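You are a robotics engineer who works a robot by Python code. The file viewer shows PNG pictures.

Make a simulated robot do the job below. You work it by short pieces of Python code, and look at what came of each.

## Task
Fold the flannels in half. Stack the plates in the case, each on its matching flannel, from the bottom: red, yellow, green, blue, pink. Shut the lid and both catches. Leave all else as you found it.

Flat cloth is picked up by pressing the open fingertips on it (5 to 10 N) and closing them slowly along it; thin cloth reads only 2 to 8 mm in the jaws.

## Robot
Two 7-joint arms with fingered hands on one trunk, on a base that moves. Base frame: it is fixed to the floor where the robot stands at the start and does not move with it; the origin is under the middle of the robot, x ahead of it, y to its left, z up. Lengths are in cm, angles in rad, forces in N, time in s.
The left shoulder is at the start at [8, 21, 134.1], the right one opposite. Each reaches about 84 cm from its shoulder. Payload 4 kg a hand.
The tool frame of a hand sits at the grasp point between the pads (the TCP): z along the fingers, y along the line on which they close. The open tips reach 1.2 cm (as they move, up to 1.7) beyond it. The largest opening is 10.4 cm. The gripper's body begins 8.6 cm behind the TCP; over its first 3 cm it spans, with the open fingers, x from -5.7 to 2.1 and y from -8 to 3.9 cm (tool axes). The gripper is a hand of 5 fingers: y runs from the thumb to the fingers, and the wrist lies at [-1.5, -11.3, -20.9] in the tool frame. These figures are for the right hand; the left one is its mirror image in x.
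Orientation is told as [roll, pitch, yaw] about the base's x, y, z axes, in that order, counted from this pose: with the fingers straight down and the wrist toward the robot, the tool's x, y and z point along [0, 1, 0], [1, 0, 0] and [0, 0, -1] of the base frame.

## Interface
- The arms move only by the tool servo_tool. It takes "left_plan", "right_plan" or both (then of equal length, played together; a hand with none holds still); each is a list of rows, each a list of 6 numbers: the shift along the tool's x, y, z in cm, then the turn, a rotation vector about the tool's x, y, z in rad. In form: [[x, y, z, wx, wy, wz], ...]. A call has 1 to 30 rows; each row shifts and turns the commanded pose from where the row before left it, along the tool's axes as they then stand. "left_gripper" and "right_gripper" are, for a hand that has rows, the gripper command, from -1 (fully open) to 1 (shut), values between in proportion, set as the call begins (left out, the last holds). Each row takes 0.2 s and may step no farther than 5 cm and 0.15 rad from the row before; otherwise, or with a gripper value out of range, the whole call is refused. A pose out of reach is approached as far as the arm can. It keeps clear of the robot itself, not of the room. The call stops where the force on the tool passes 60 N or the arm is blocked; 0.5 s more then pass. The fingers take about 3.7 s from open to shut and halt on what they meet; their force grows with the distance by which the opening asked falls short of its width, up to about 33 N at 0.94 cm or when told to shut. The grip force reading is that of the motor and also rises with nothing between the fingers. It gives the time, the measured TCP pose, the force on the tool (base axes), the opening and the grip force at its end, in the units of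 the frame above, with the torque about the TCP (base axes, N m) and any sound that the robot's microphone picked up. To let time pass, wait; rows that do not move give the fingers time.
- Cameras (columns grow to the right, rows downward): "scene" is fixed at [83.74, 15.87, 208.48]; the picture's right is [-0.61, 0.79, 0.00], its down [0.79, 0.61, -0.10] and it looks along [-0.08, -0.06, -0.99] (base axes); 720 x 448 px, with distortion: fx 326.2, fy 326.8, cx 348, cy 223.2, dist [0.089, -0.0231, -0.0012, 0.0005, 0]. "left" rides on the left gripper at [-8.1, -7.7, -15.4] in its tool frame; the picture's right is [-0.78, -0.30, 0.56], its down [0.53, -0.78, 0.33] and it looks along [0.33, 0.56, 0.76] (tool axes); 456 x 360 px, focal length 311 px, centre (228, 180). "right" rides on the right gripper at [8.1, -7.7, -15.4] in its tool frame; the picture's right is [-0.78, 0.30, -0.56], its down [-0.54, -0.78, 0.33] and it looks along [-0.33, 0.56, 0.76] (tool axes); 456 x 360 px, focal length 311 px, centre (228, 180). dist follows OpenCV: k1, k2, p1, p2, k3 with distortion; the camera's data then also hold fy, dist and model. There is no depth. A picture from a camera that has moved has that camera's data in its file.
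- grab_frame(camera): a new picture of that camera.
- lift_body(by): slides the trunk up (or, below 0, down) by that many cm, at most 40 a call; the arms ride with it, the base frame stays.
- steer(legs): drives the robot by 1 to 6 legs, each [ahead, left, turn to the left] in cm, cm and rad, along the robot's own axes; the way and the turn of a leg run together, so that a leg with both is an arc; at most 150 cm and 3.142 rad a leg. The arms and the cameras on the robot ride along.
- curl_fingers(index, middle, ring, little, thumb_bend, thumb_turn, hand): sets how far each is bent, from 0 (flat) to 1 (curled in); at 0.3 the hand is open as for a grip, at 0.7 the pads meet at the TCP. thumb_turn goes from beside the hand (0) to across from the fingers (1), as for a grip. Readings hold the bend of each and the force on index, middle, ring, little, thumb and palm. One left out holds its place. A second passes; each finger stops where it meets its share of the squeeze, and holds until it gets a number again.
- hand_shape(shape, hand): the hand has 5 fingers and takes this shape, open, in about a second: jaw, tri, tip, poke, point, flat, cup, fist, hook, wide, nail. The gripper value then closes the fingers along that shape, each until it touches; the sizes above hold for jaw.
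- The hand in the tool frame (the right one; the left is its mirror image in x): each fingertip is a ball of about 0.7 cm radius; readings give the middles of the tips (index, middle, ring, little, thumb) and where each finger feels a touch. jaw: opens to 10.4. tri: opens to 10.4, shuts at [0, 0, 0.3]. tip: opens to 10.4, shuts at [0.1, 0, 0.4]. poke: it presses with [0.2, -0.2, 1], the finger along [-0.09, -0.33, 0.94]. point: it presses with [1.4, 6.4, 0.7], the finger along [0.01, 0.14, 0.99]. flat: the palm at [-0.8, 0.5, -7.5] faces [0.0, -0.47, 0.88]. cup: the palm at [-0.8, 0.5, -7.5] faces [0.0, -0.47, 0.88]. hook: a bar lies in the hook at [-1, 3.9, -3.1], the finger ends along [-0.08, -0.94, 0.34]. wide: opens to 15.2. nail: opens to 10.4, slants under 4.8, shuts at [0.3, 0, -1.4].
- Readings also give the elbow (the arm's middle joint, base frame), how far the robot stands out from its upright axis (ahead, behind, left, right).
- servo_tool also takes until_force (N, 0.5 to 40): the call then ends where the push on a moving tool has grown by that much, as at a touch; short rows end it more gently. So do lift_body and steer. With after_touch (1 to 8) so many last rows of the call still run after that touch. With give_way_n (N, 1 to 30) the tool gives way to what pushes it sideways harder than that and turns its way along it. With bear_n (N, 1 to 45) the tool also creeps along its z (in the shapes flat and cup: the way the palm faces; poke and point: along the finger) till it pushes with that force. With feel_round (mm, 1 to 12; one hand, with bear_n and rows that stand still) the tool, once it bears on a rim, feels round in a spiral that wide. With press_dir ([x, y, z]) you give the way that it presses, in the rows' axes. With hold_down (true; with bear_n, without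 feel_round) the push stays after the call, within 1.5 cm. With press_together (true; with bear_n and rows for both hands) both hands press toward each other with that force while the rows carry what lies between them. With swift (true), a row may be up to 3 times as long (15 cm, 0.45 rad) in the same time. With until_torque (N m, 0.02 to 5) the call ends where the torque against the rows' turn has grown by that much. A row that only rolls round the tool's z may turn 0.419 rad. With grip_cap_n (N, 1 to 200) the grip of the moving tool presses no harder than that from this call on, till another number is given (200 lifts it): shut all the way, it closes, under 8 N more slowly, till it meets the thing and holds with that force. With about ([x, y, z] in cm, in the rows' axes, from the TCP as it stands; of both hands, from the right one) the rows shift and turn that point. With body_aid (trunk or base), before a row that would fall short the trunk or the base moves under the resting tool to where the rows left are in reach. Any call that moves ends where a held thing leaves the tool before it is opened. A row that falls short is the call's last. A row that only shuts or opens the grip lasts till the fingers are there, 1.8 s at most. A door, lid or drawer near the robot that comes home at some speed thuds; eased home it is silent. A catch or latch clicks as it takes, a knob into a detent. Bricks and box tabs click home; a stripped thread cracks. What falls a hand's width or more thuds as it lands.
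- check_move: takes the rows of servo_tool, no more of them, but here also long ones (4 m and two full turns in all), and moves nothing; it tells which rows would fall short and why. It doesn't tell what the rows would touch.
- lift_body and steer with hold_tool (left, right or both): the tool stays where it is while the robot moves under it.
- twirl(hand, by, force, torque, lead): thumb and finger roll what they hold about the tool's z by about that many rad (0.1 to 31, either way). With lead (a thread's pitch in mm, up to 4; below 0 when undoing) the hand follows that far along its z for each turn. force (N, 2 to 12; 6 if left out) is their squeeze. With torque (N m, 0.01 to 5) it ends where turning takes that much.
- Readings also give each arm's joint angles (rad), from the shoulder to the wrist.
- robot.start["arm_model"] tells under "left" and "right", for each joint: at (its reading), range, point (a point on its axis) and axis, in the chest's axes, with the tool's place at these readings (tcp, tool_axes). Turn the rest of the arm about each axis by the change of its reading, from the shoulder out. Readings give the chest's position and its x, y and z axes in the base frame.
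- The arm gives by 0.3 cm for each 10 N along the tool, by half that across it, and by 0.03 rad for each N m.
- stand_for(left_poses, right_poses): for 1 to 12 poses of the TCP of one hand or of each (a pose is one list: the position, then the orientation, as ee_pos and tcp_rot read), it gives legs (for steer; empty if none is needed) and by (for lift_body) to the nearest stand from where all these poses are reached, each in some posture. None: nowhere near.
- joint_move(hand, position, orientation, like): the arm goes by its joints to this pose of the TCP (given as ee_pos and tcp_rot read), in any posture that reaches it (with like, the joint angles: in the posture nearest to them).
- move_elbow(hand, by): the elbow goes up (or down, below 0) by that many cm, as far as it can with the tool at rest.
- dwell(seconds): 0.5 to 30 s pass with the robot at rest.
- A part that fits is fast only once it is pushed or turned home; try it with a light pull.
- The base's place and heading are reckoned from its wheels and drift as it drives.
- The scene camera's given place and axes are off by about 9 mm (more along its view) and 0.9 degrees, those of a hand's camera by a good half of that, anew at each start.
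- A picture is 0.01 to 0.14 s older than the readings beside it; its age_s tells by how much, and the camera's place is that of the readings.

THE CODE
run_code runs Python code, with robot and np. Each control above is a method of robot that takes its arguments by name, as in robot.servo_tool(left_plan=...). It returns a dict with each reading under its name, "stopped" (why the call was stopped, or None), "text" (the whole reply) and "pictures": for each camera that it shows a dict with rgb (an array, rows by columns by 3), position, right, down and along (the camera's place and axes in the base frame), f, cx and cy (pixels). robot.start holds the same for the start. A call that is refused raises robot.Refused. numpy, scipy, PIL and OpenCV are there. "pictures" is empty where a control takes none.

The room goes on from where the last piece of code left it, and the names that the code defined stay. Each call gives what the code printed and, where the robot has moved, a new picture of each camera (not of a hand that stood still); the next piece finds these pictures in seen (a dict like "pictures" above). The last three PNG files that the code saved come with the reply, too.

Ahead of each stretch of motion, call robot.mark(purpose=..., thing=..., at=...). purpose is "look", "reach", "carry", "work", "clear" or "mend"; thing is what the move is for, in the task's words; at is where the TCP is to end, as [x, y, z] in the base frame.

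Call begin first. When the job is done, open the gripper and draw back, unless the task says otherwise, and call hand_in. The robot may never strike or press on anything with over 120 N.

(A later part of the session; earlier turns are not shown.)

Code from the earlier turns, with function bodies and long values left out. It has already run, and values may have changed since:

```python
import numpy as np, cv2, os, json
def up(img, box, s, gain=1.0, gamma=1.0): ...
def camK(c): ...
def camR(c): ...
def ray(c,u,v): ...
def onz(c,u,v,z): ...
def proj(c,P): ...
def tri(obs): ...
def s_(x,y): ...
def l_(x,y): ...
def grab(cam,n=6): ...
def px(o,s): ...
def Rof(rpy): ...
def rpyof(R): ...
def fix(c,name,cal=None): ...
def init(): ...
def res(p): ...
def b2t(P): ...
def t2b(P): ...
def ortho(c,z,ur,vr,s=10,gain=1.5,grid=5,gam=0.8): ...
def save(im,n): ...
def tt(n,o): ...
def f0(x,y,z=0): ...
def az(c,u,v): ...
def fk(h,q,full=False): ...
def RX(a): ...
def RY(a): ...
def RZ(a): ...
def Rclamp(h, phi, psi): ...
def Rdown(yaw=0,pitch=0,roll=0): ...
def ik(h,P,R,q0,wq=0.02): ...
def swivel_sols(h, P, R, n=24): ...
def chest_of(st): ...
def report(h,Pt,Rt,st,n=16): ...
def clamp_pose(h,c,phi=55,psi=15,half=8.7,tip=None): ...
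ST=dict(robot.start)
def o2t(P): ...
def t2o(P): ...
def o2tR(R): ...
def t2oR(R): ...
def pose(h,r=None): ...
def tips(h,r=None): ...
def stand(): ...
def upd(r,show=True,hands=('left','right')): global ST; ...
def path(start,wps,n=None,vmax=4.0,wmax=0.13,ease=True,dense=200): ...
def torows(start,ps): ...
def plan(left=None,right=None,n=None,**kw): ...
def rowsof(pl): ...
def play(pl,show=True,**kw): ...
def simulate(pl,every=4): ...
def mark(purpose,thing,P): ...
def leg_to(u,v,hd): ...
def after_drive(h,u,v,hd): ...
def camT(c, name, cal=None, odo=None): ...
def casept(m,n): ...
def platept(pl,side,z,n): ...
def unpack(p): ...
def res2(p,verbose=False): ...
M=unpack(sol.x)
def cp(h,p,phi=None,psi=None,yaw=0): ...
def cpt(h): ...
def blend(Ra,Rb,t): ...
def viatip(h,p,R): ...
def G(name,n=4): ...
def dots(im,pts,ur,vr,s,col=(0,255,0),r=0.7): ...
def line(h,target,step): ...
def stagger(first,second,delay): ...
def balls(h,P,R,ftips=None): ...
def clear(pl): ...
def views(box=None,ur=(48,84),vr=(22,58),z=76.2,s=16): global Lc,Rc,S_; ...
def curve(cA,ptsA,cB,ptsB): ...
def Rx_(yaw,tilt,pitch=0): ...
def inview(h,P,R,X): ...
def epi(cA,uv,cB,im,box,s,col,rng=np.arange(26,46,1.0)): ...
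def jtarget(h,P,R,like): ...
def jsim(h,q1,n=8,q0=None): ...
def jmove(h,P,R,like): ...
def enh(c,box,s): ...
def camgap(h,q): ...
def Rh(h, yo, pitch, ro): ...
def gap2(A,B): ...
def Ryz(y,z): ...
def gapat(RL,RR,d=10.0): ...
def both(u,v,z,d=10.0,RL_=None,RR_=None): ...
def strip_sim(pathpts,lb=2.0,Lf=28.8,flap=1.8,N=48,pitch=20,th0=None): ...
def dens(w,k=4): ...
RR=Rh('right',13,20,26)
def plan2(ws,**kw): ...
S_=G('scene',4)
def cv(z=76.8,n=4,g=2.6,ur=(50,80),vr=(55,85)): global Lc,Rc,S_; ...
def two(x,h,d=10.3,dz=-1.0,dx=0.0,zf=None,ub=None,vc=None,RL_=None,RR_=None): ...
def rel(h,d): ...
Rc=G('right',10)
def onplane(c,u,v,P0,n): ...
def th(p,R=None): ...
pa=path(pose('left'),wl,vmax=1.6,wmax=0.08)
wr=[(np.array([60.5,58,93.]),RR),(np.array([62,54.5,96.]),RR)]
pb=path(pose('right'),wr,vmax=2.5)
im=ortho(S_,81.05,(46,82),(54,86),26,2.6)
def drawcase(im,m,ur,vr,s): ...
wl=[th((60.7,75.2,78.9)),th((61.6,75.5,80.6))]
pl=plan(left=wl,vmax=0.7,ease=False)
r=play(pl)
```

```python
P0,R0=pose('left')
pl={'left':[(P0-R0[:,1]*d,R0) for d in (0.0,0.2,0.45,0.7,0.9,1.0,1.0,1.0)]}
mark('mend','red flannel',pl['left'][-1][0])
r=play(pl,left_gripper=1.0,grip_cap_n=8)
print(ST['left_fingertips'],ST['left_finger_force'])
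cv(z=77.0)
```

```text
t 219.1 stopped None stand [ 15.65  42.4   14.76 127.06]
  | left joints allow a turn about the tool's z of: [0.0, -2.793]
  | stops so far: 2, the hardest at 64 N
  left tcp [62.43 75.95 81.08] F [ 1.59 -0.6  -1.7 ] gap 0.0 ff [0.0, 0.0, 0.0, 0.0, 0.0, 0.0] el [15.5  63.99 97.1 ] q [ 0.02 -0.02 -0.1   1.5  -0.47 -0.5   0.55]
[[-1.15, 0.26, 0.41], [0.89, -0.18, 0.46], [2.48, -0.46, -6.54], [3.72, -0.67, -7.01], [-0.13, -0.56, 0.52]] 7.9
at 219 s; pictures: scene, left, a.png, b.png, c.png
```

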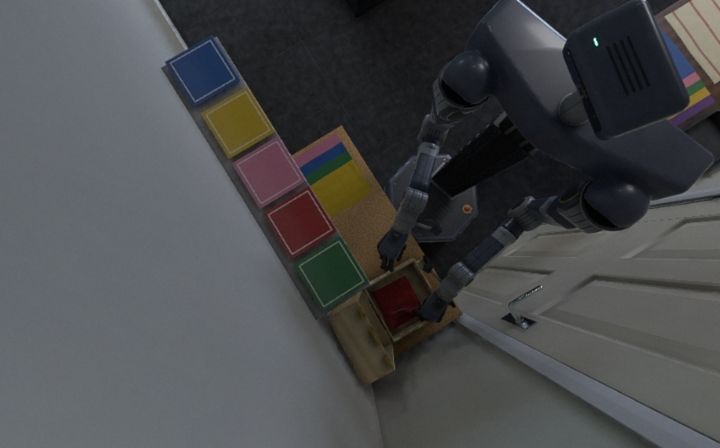

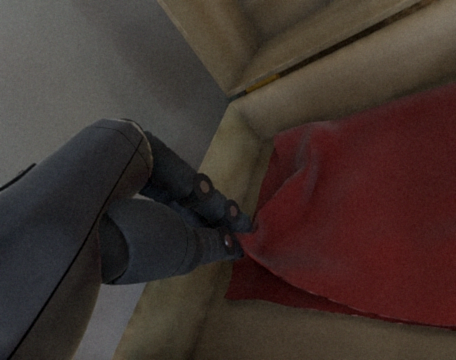

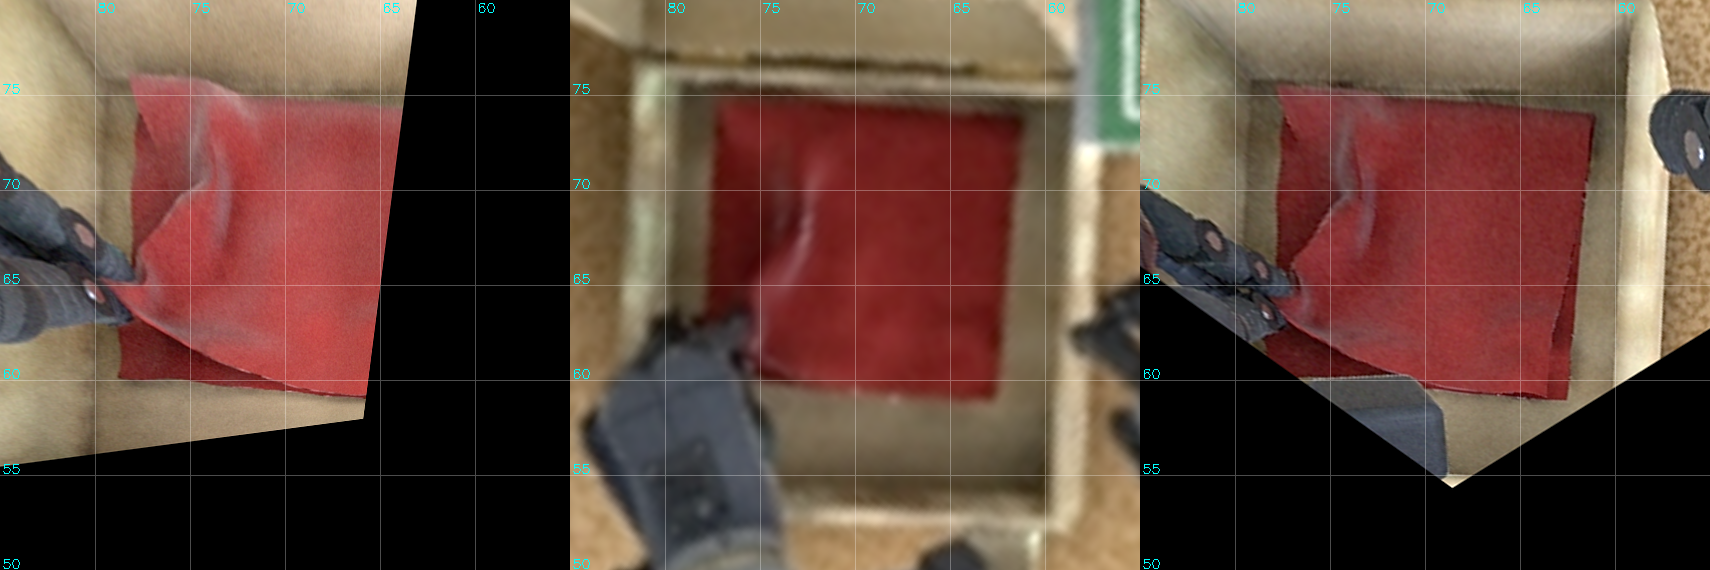

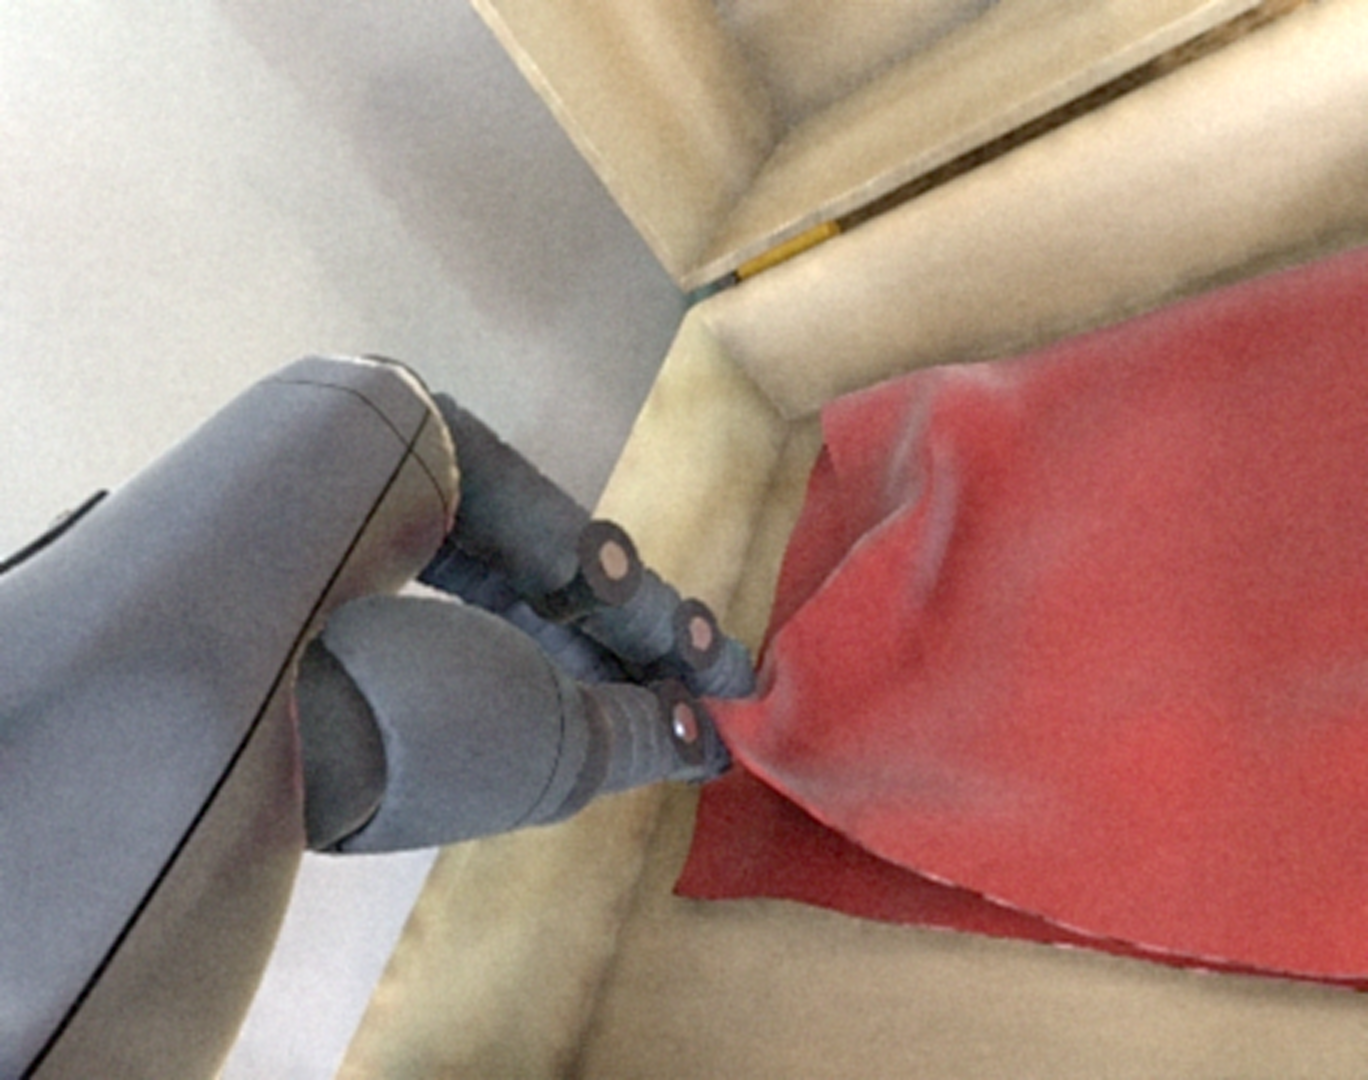

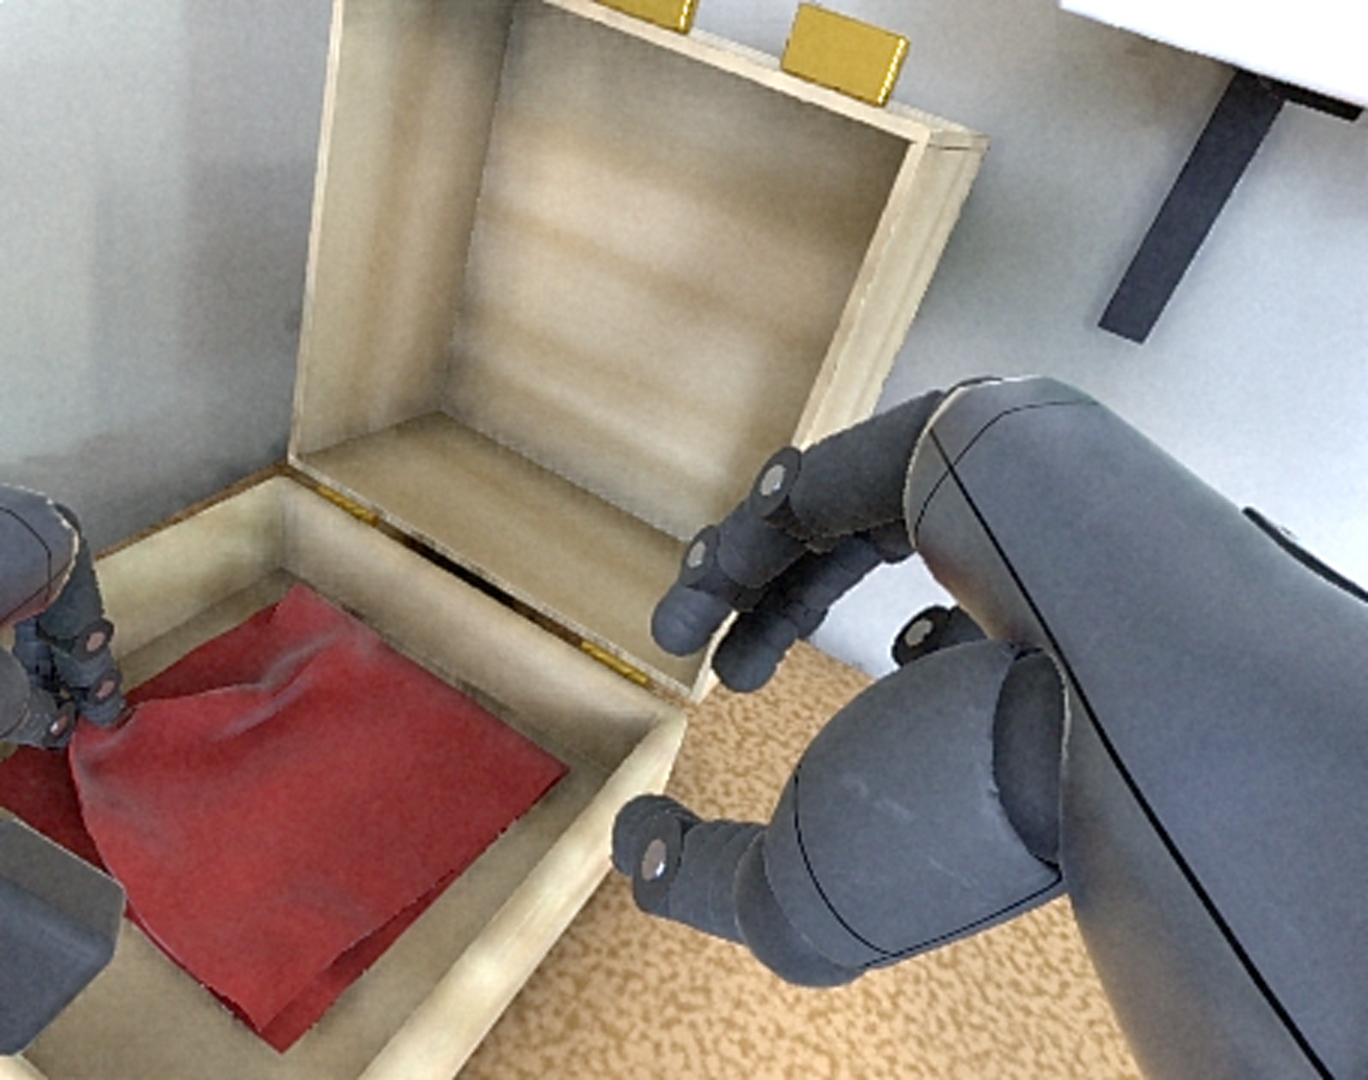

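```python
P0,R0=pose('left')
wl=[(np.array([61.9,74.7,83.5]),R0)]
pl=plan(left=wl,vmax=0.7,ease=False)
mark('mend','red flannel',wl[-1][0])
r=play(pl)
cv(z=77.0)
```

```text
t 220.4 stopped None stand [ 15.65  42.4   14.76 127.06]
  | left joints allow a turn about the tool's z of: [0.0, -3.316]
  | stops so far: 2, the hardest at 64 N
  left tcp [61.92 74.68 83.52] F [ 0.79 -0.14  1.  ] gap 0.0 ff [0.1, 0.2, 0.0, 0.1, 0.0, 0.1] el [14.81 63.84 97.2 ] q [ 0.   -0.05 -0.12  1.6  -0.47 -0.59  0.55]
at 220 s; pictures: scene, left, a.png, b.png, c.png
```

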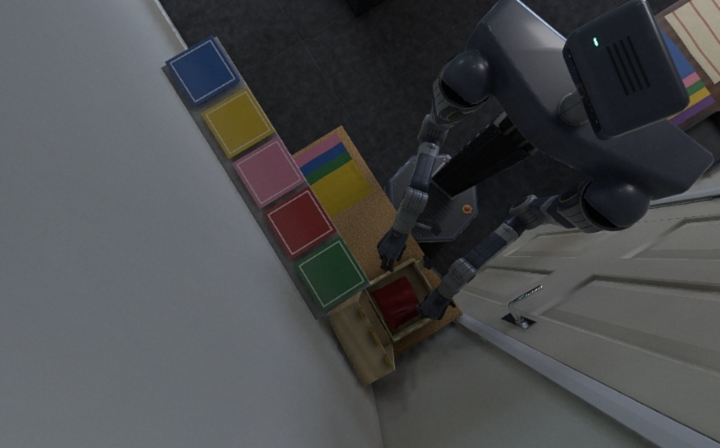

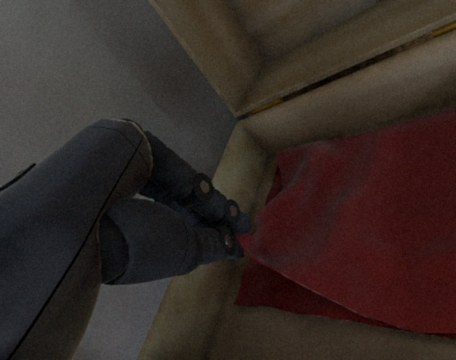

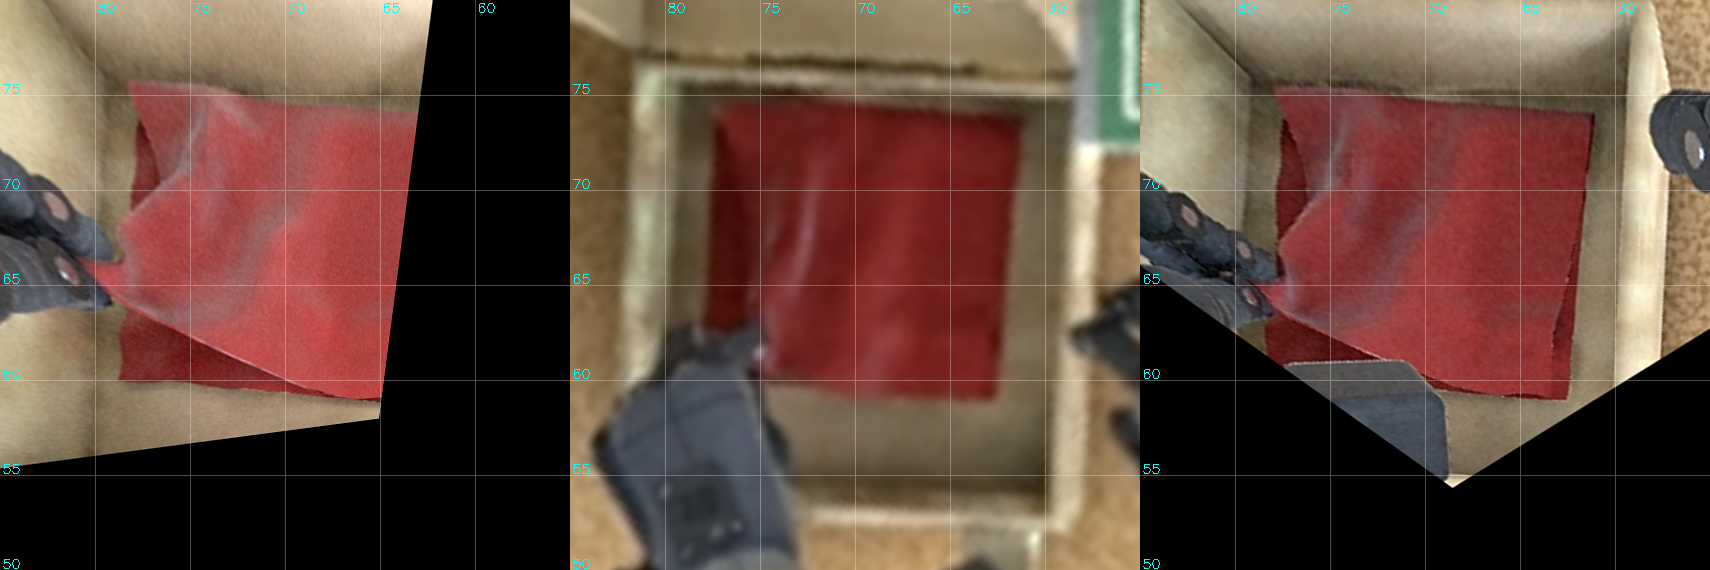

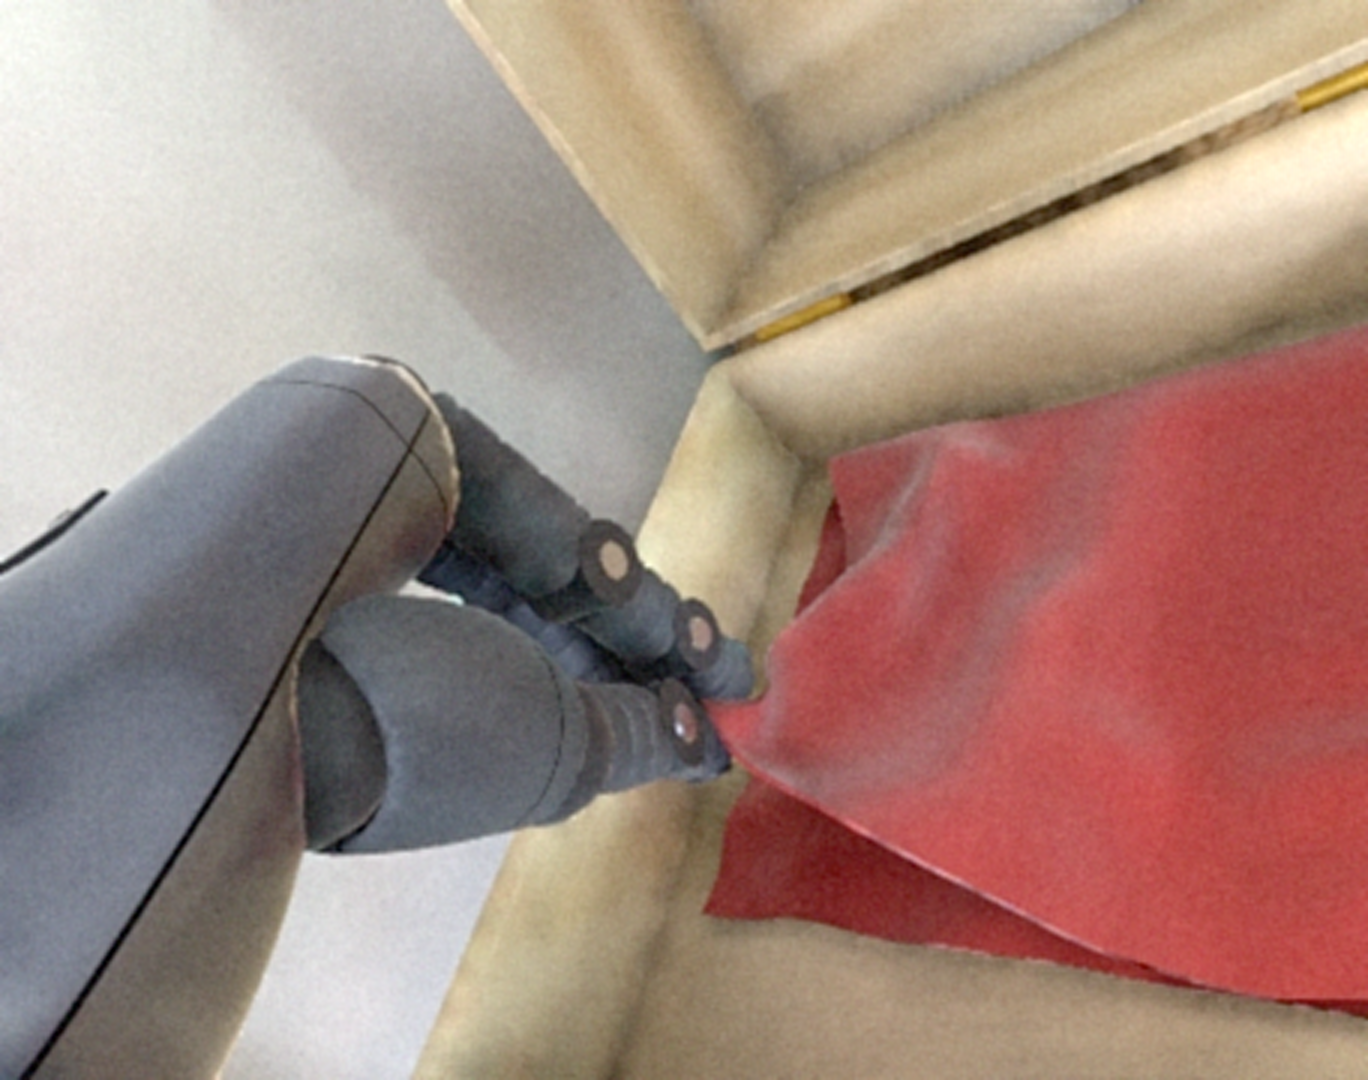

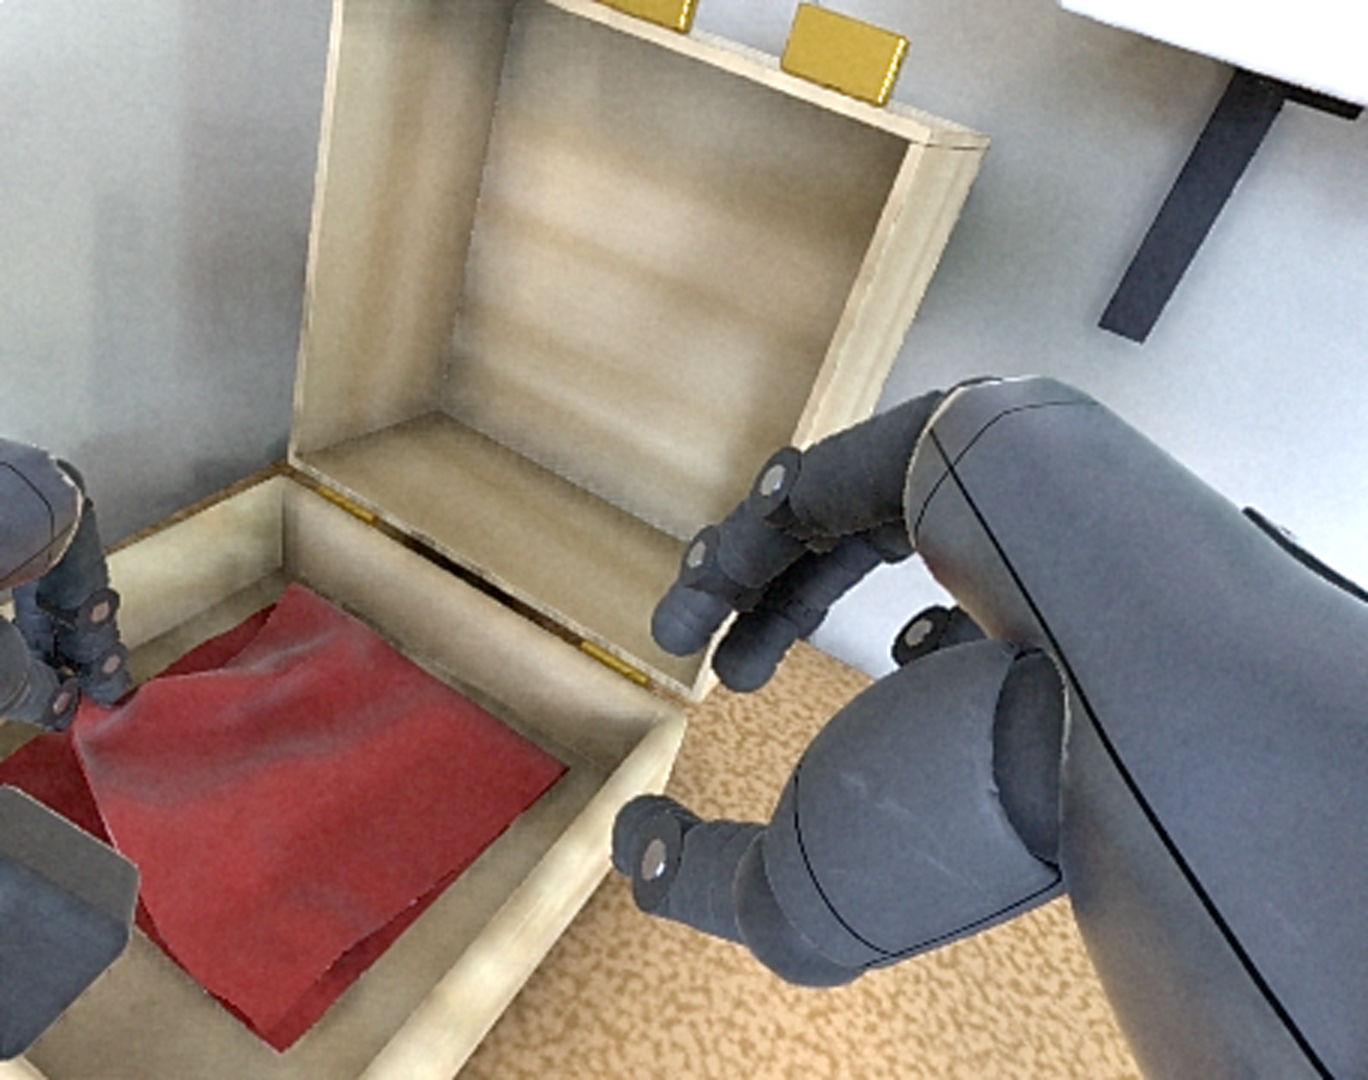

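```python
P0,R0=pose('left')
wl=[(np.array([60.9,75.2,82.7]),R0),(np.array([60.1,76.2,80.6]),R0)]
pl=plan(left=wl,vmax=0.7,ease=False)
mark('mend','red flannel',wl[-1][0])
r=play(pl)
cv(z=77.0)
```

```text
t 222.1 stopped None stand [ 15.65  42.4   14.76 127.06]
  | left joints allow a turn about the tool's z of: [0.0, -3.491]
  | stops so far: 2, the hardest at 64 N
  left tcp [60.02 76.2  80.6 ] F [ 2.99 -3.6   0.6 ] gap 0.0 ff [0.0, 0.1, 0.0, 0.0, 0.1, 0.0] el [13.34 63.19 97.4 ] q [ 0.03 -0.1  -0.08  1.55 -0.45 -0.47  0.51]
at 222 s; pictures: scene, left, a.png, b.png, c.png
```

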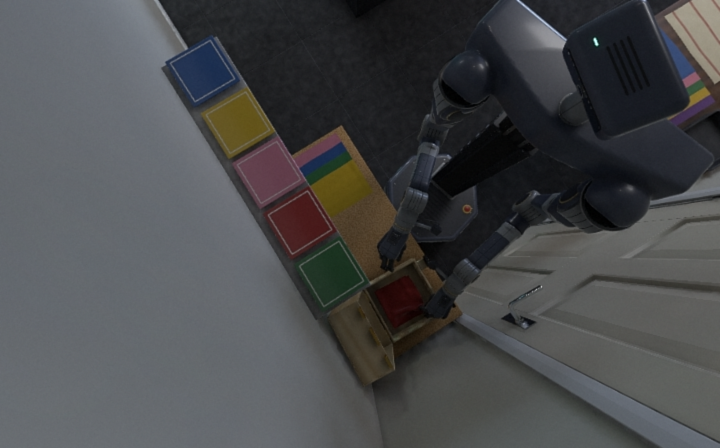

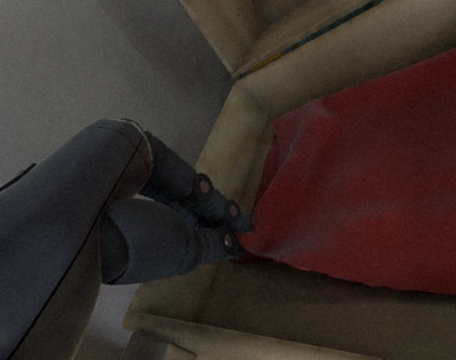

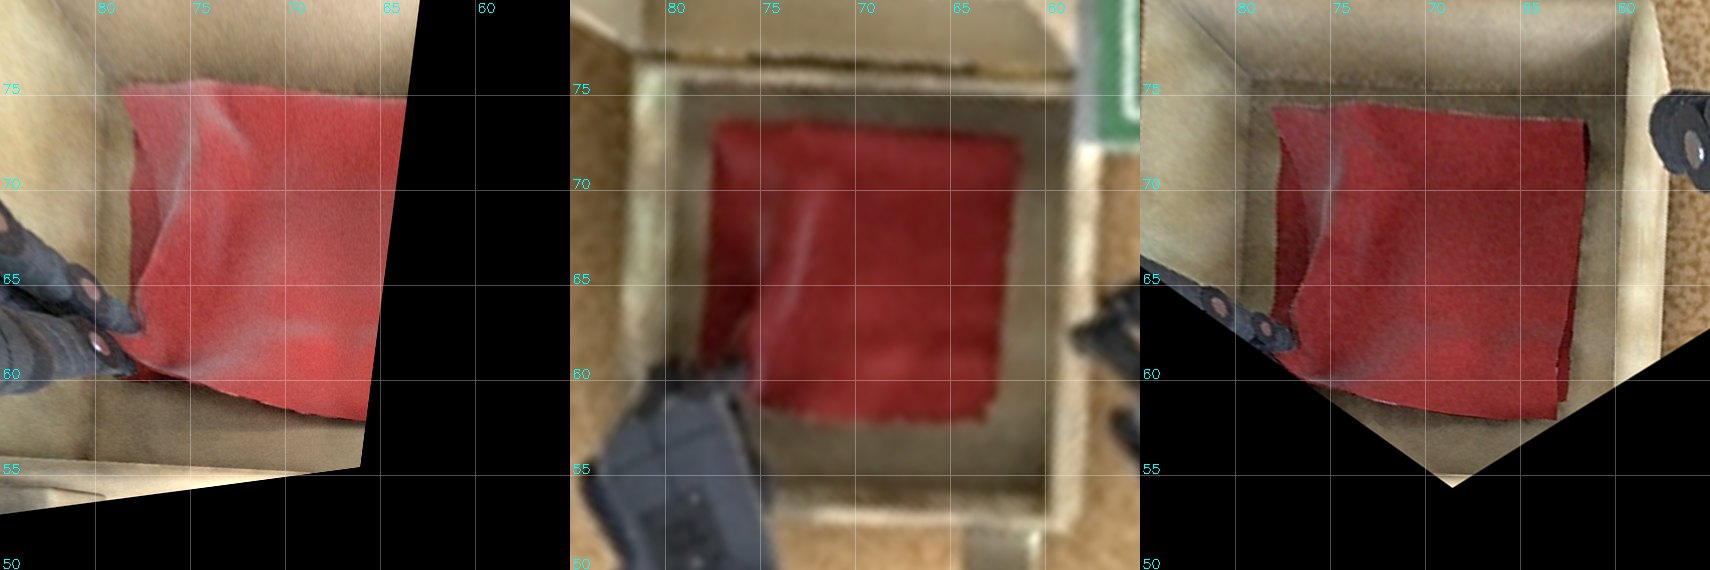

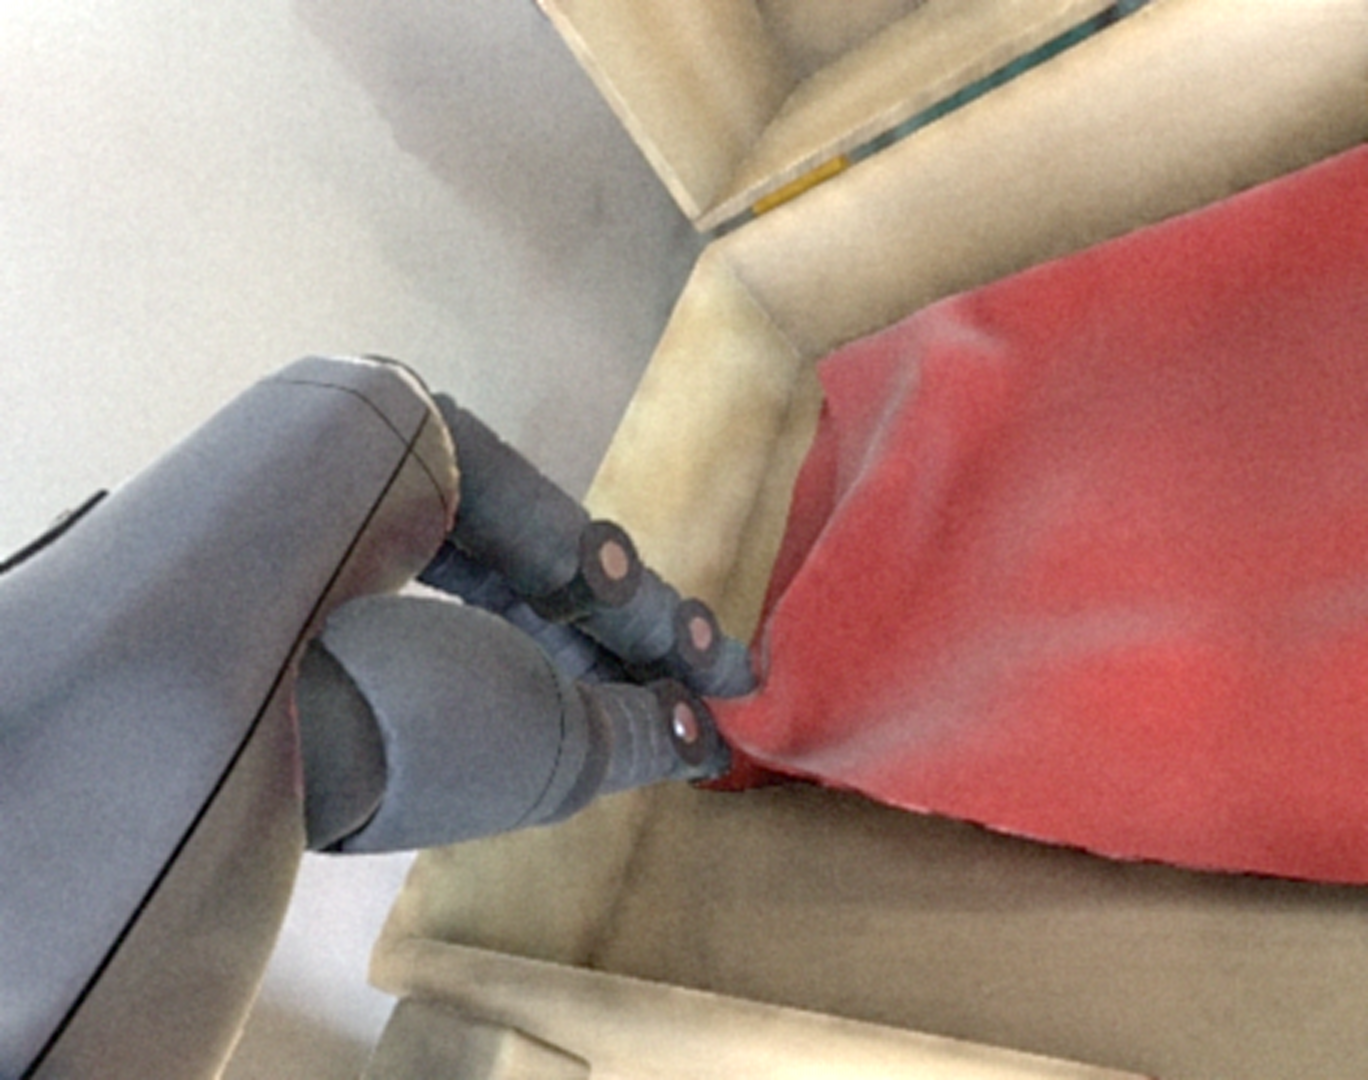

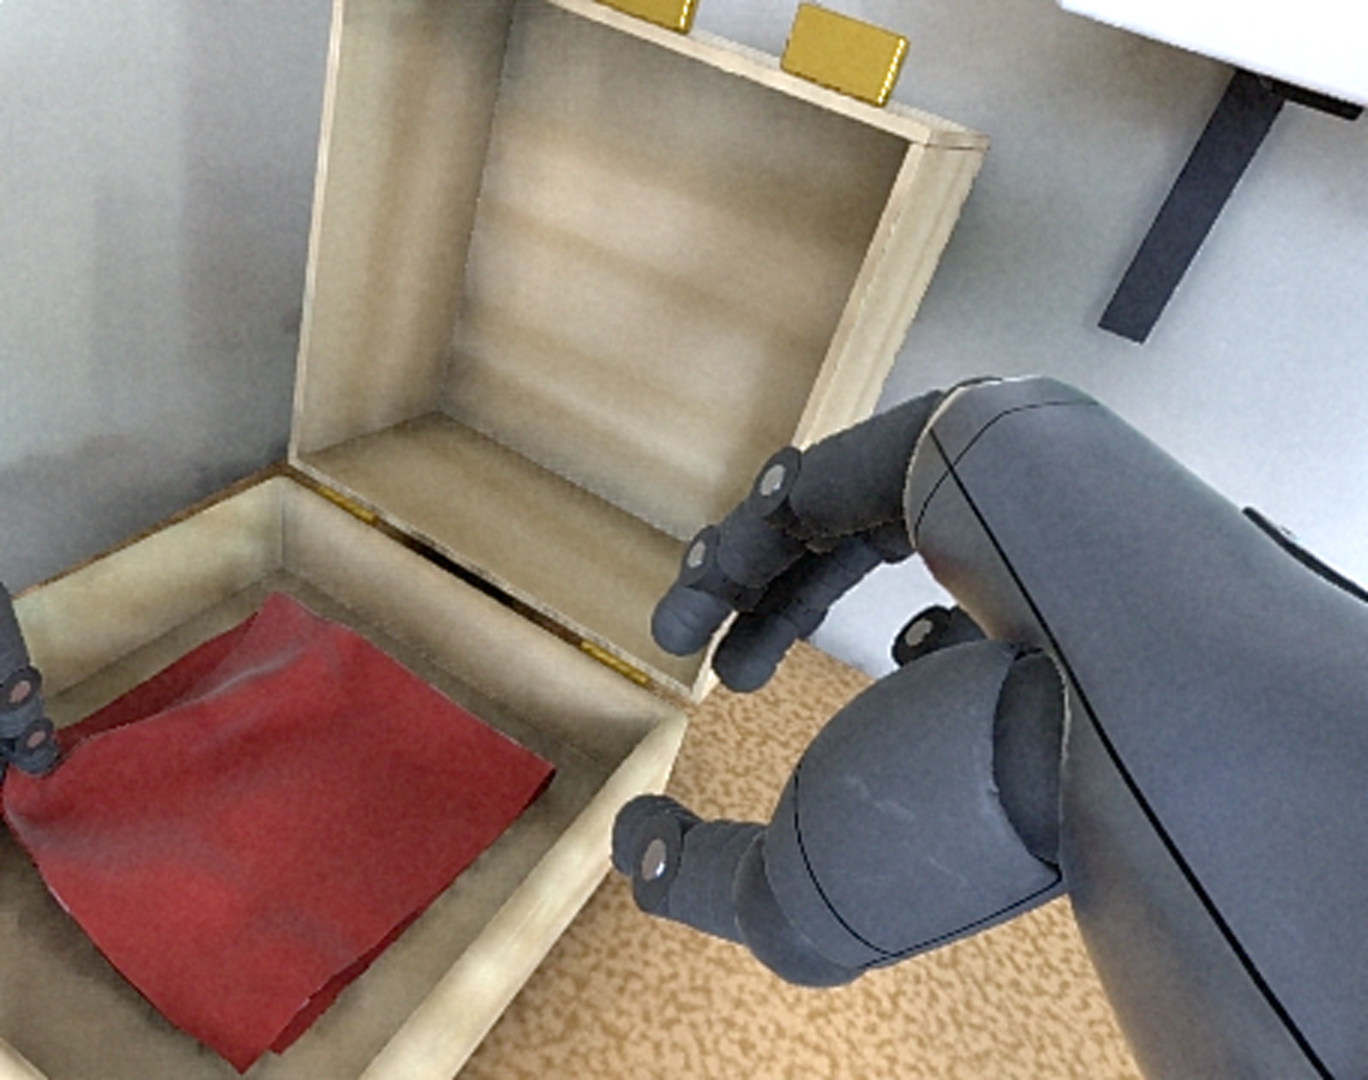

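```python
P0,R0=pose('left')
wl=[(np.array([60.5,77.0,79.3]),R0)]
pl=plan(left=wl,vmax=0.6,ease=False)
mark('mend','red flannel',wl[-1][0])
r=play(pl,show=False)
P0,R0=pose('left')
steps=[(0,0,0),(0,0,0),(0,0,0),(-0.1,0.1,0.2),(-0.3,0.2,0.6),(-0.6,0.4,1.2),(-0.9,0.6,2.0),(-1.0,0.6,3.2),(-1.0,0.2,5),(-0.8,-0.5,7.5),(-0.4,-1.5,10),(0,-2.3,12),(0,-2.6,12.7)]
pl={'left':[(P0+np.array(d),R0) for d in steps]}
print(clear(pl).min())
mark('clear','red flannel',pl['left'][-1][0])
r=play(pl,left_gripper=0.45)
cv(z=77.0)
```

```text
7.5
t 227.4 stopped None stand [ 15.65  42.4   14.76 127.06]
  | left joints allow a turn about the tool's z of: [4.538, -3.491]
  | stops so far: 2, the hardest at 64 N
  left tcp [60.52 74.46 91.89] F [ 1.08 -1.84  0.2 ] gap 2.81 ff [0.0, 0.0, 0.1, 0.0, 0.0, 0.0] el [15.   63.91 97.2 ] q [-0.02 -0.04 -0.1   1.88 -0.35 -0.86  0.39]
at 227 s; pictures: scene, left, a.png, b.png, c.png
```

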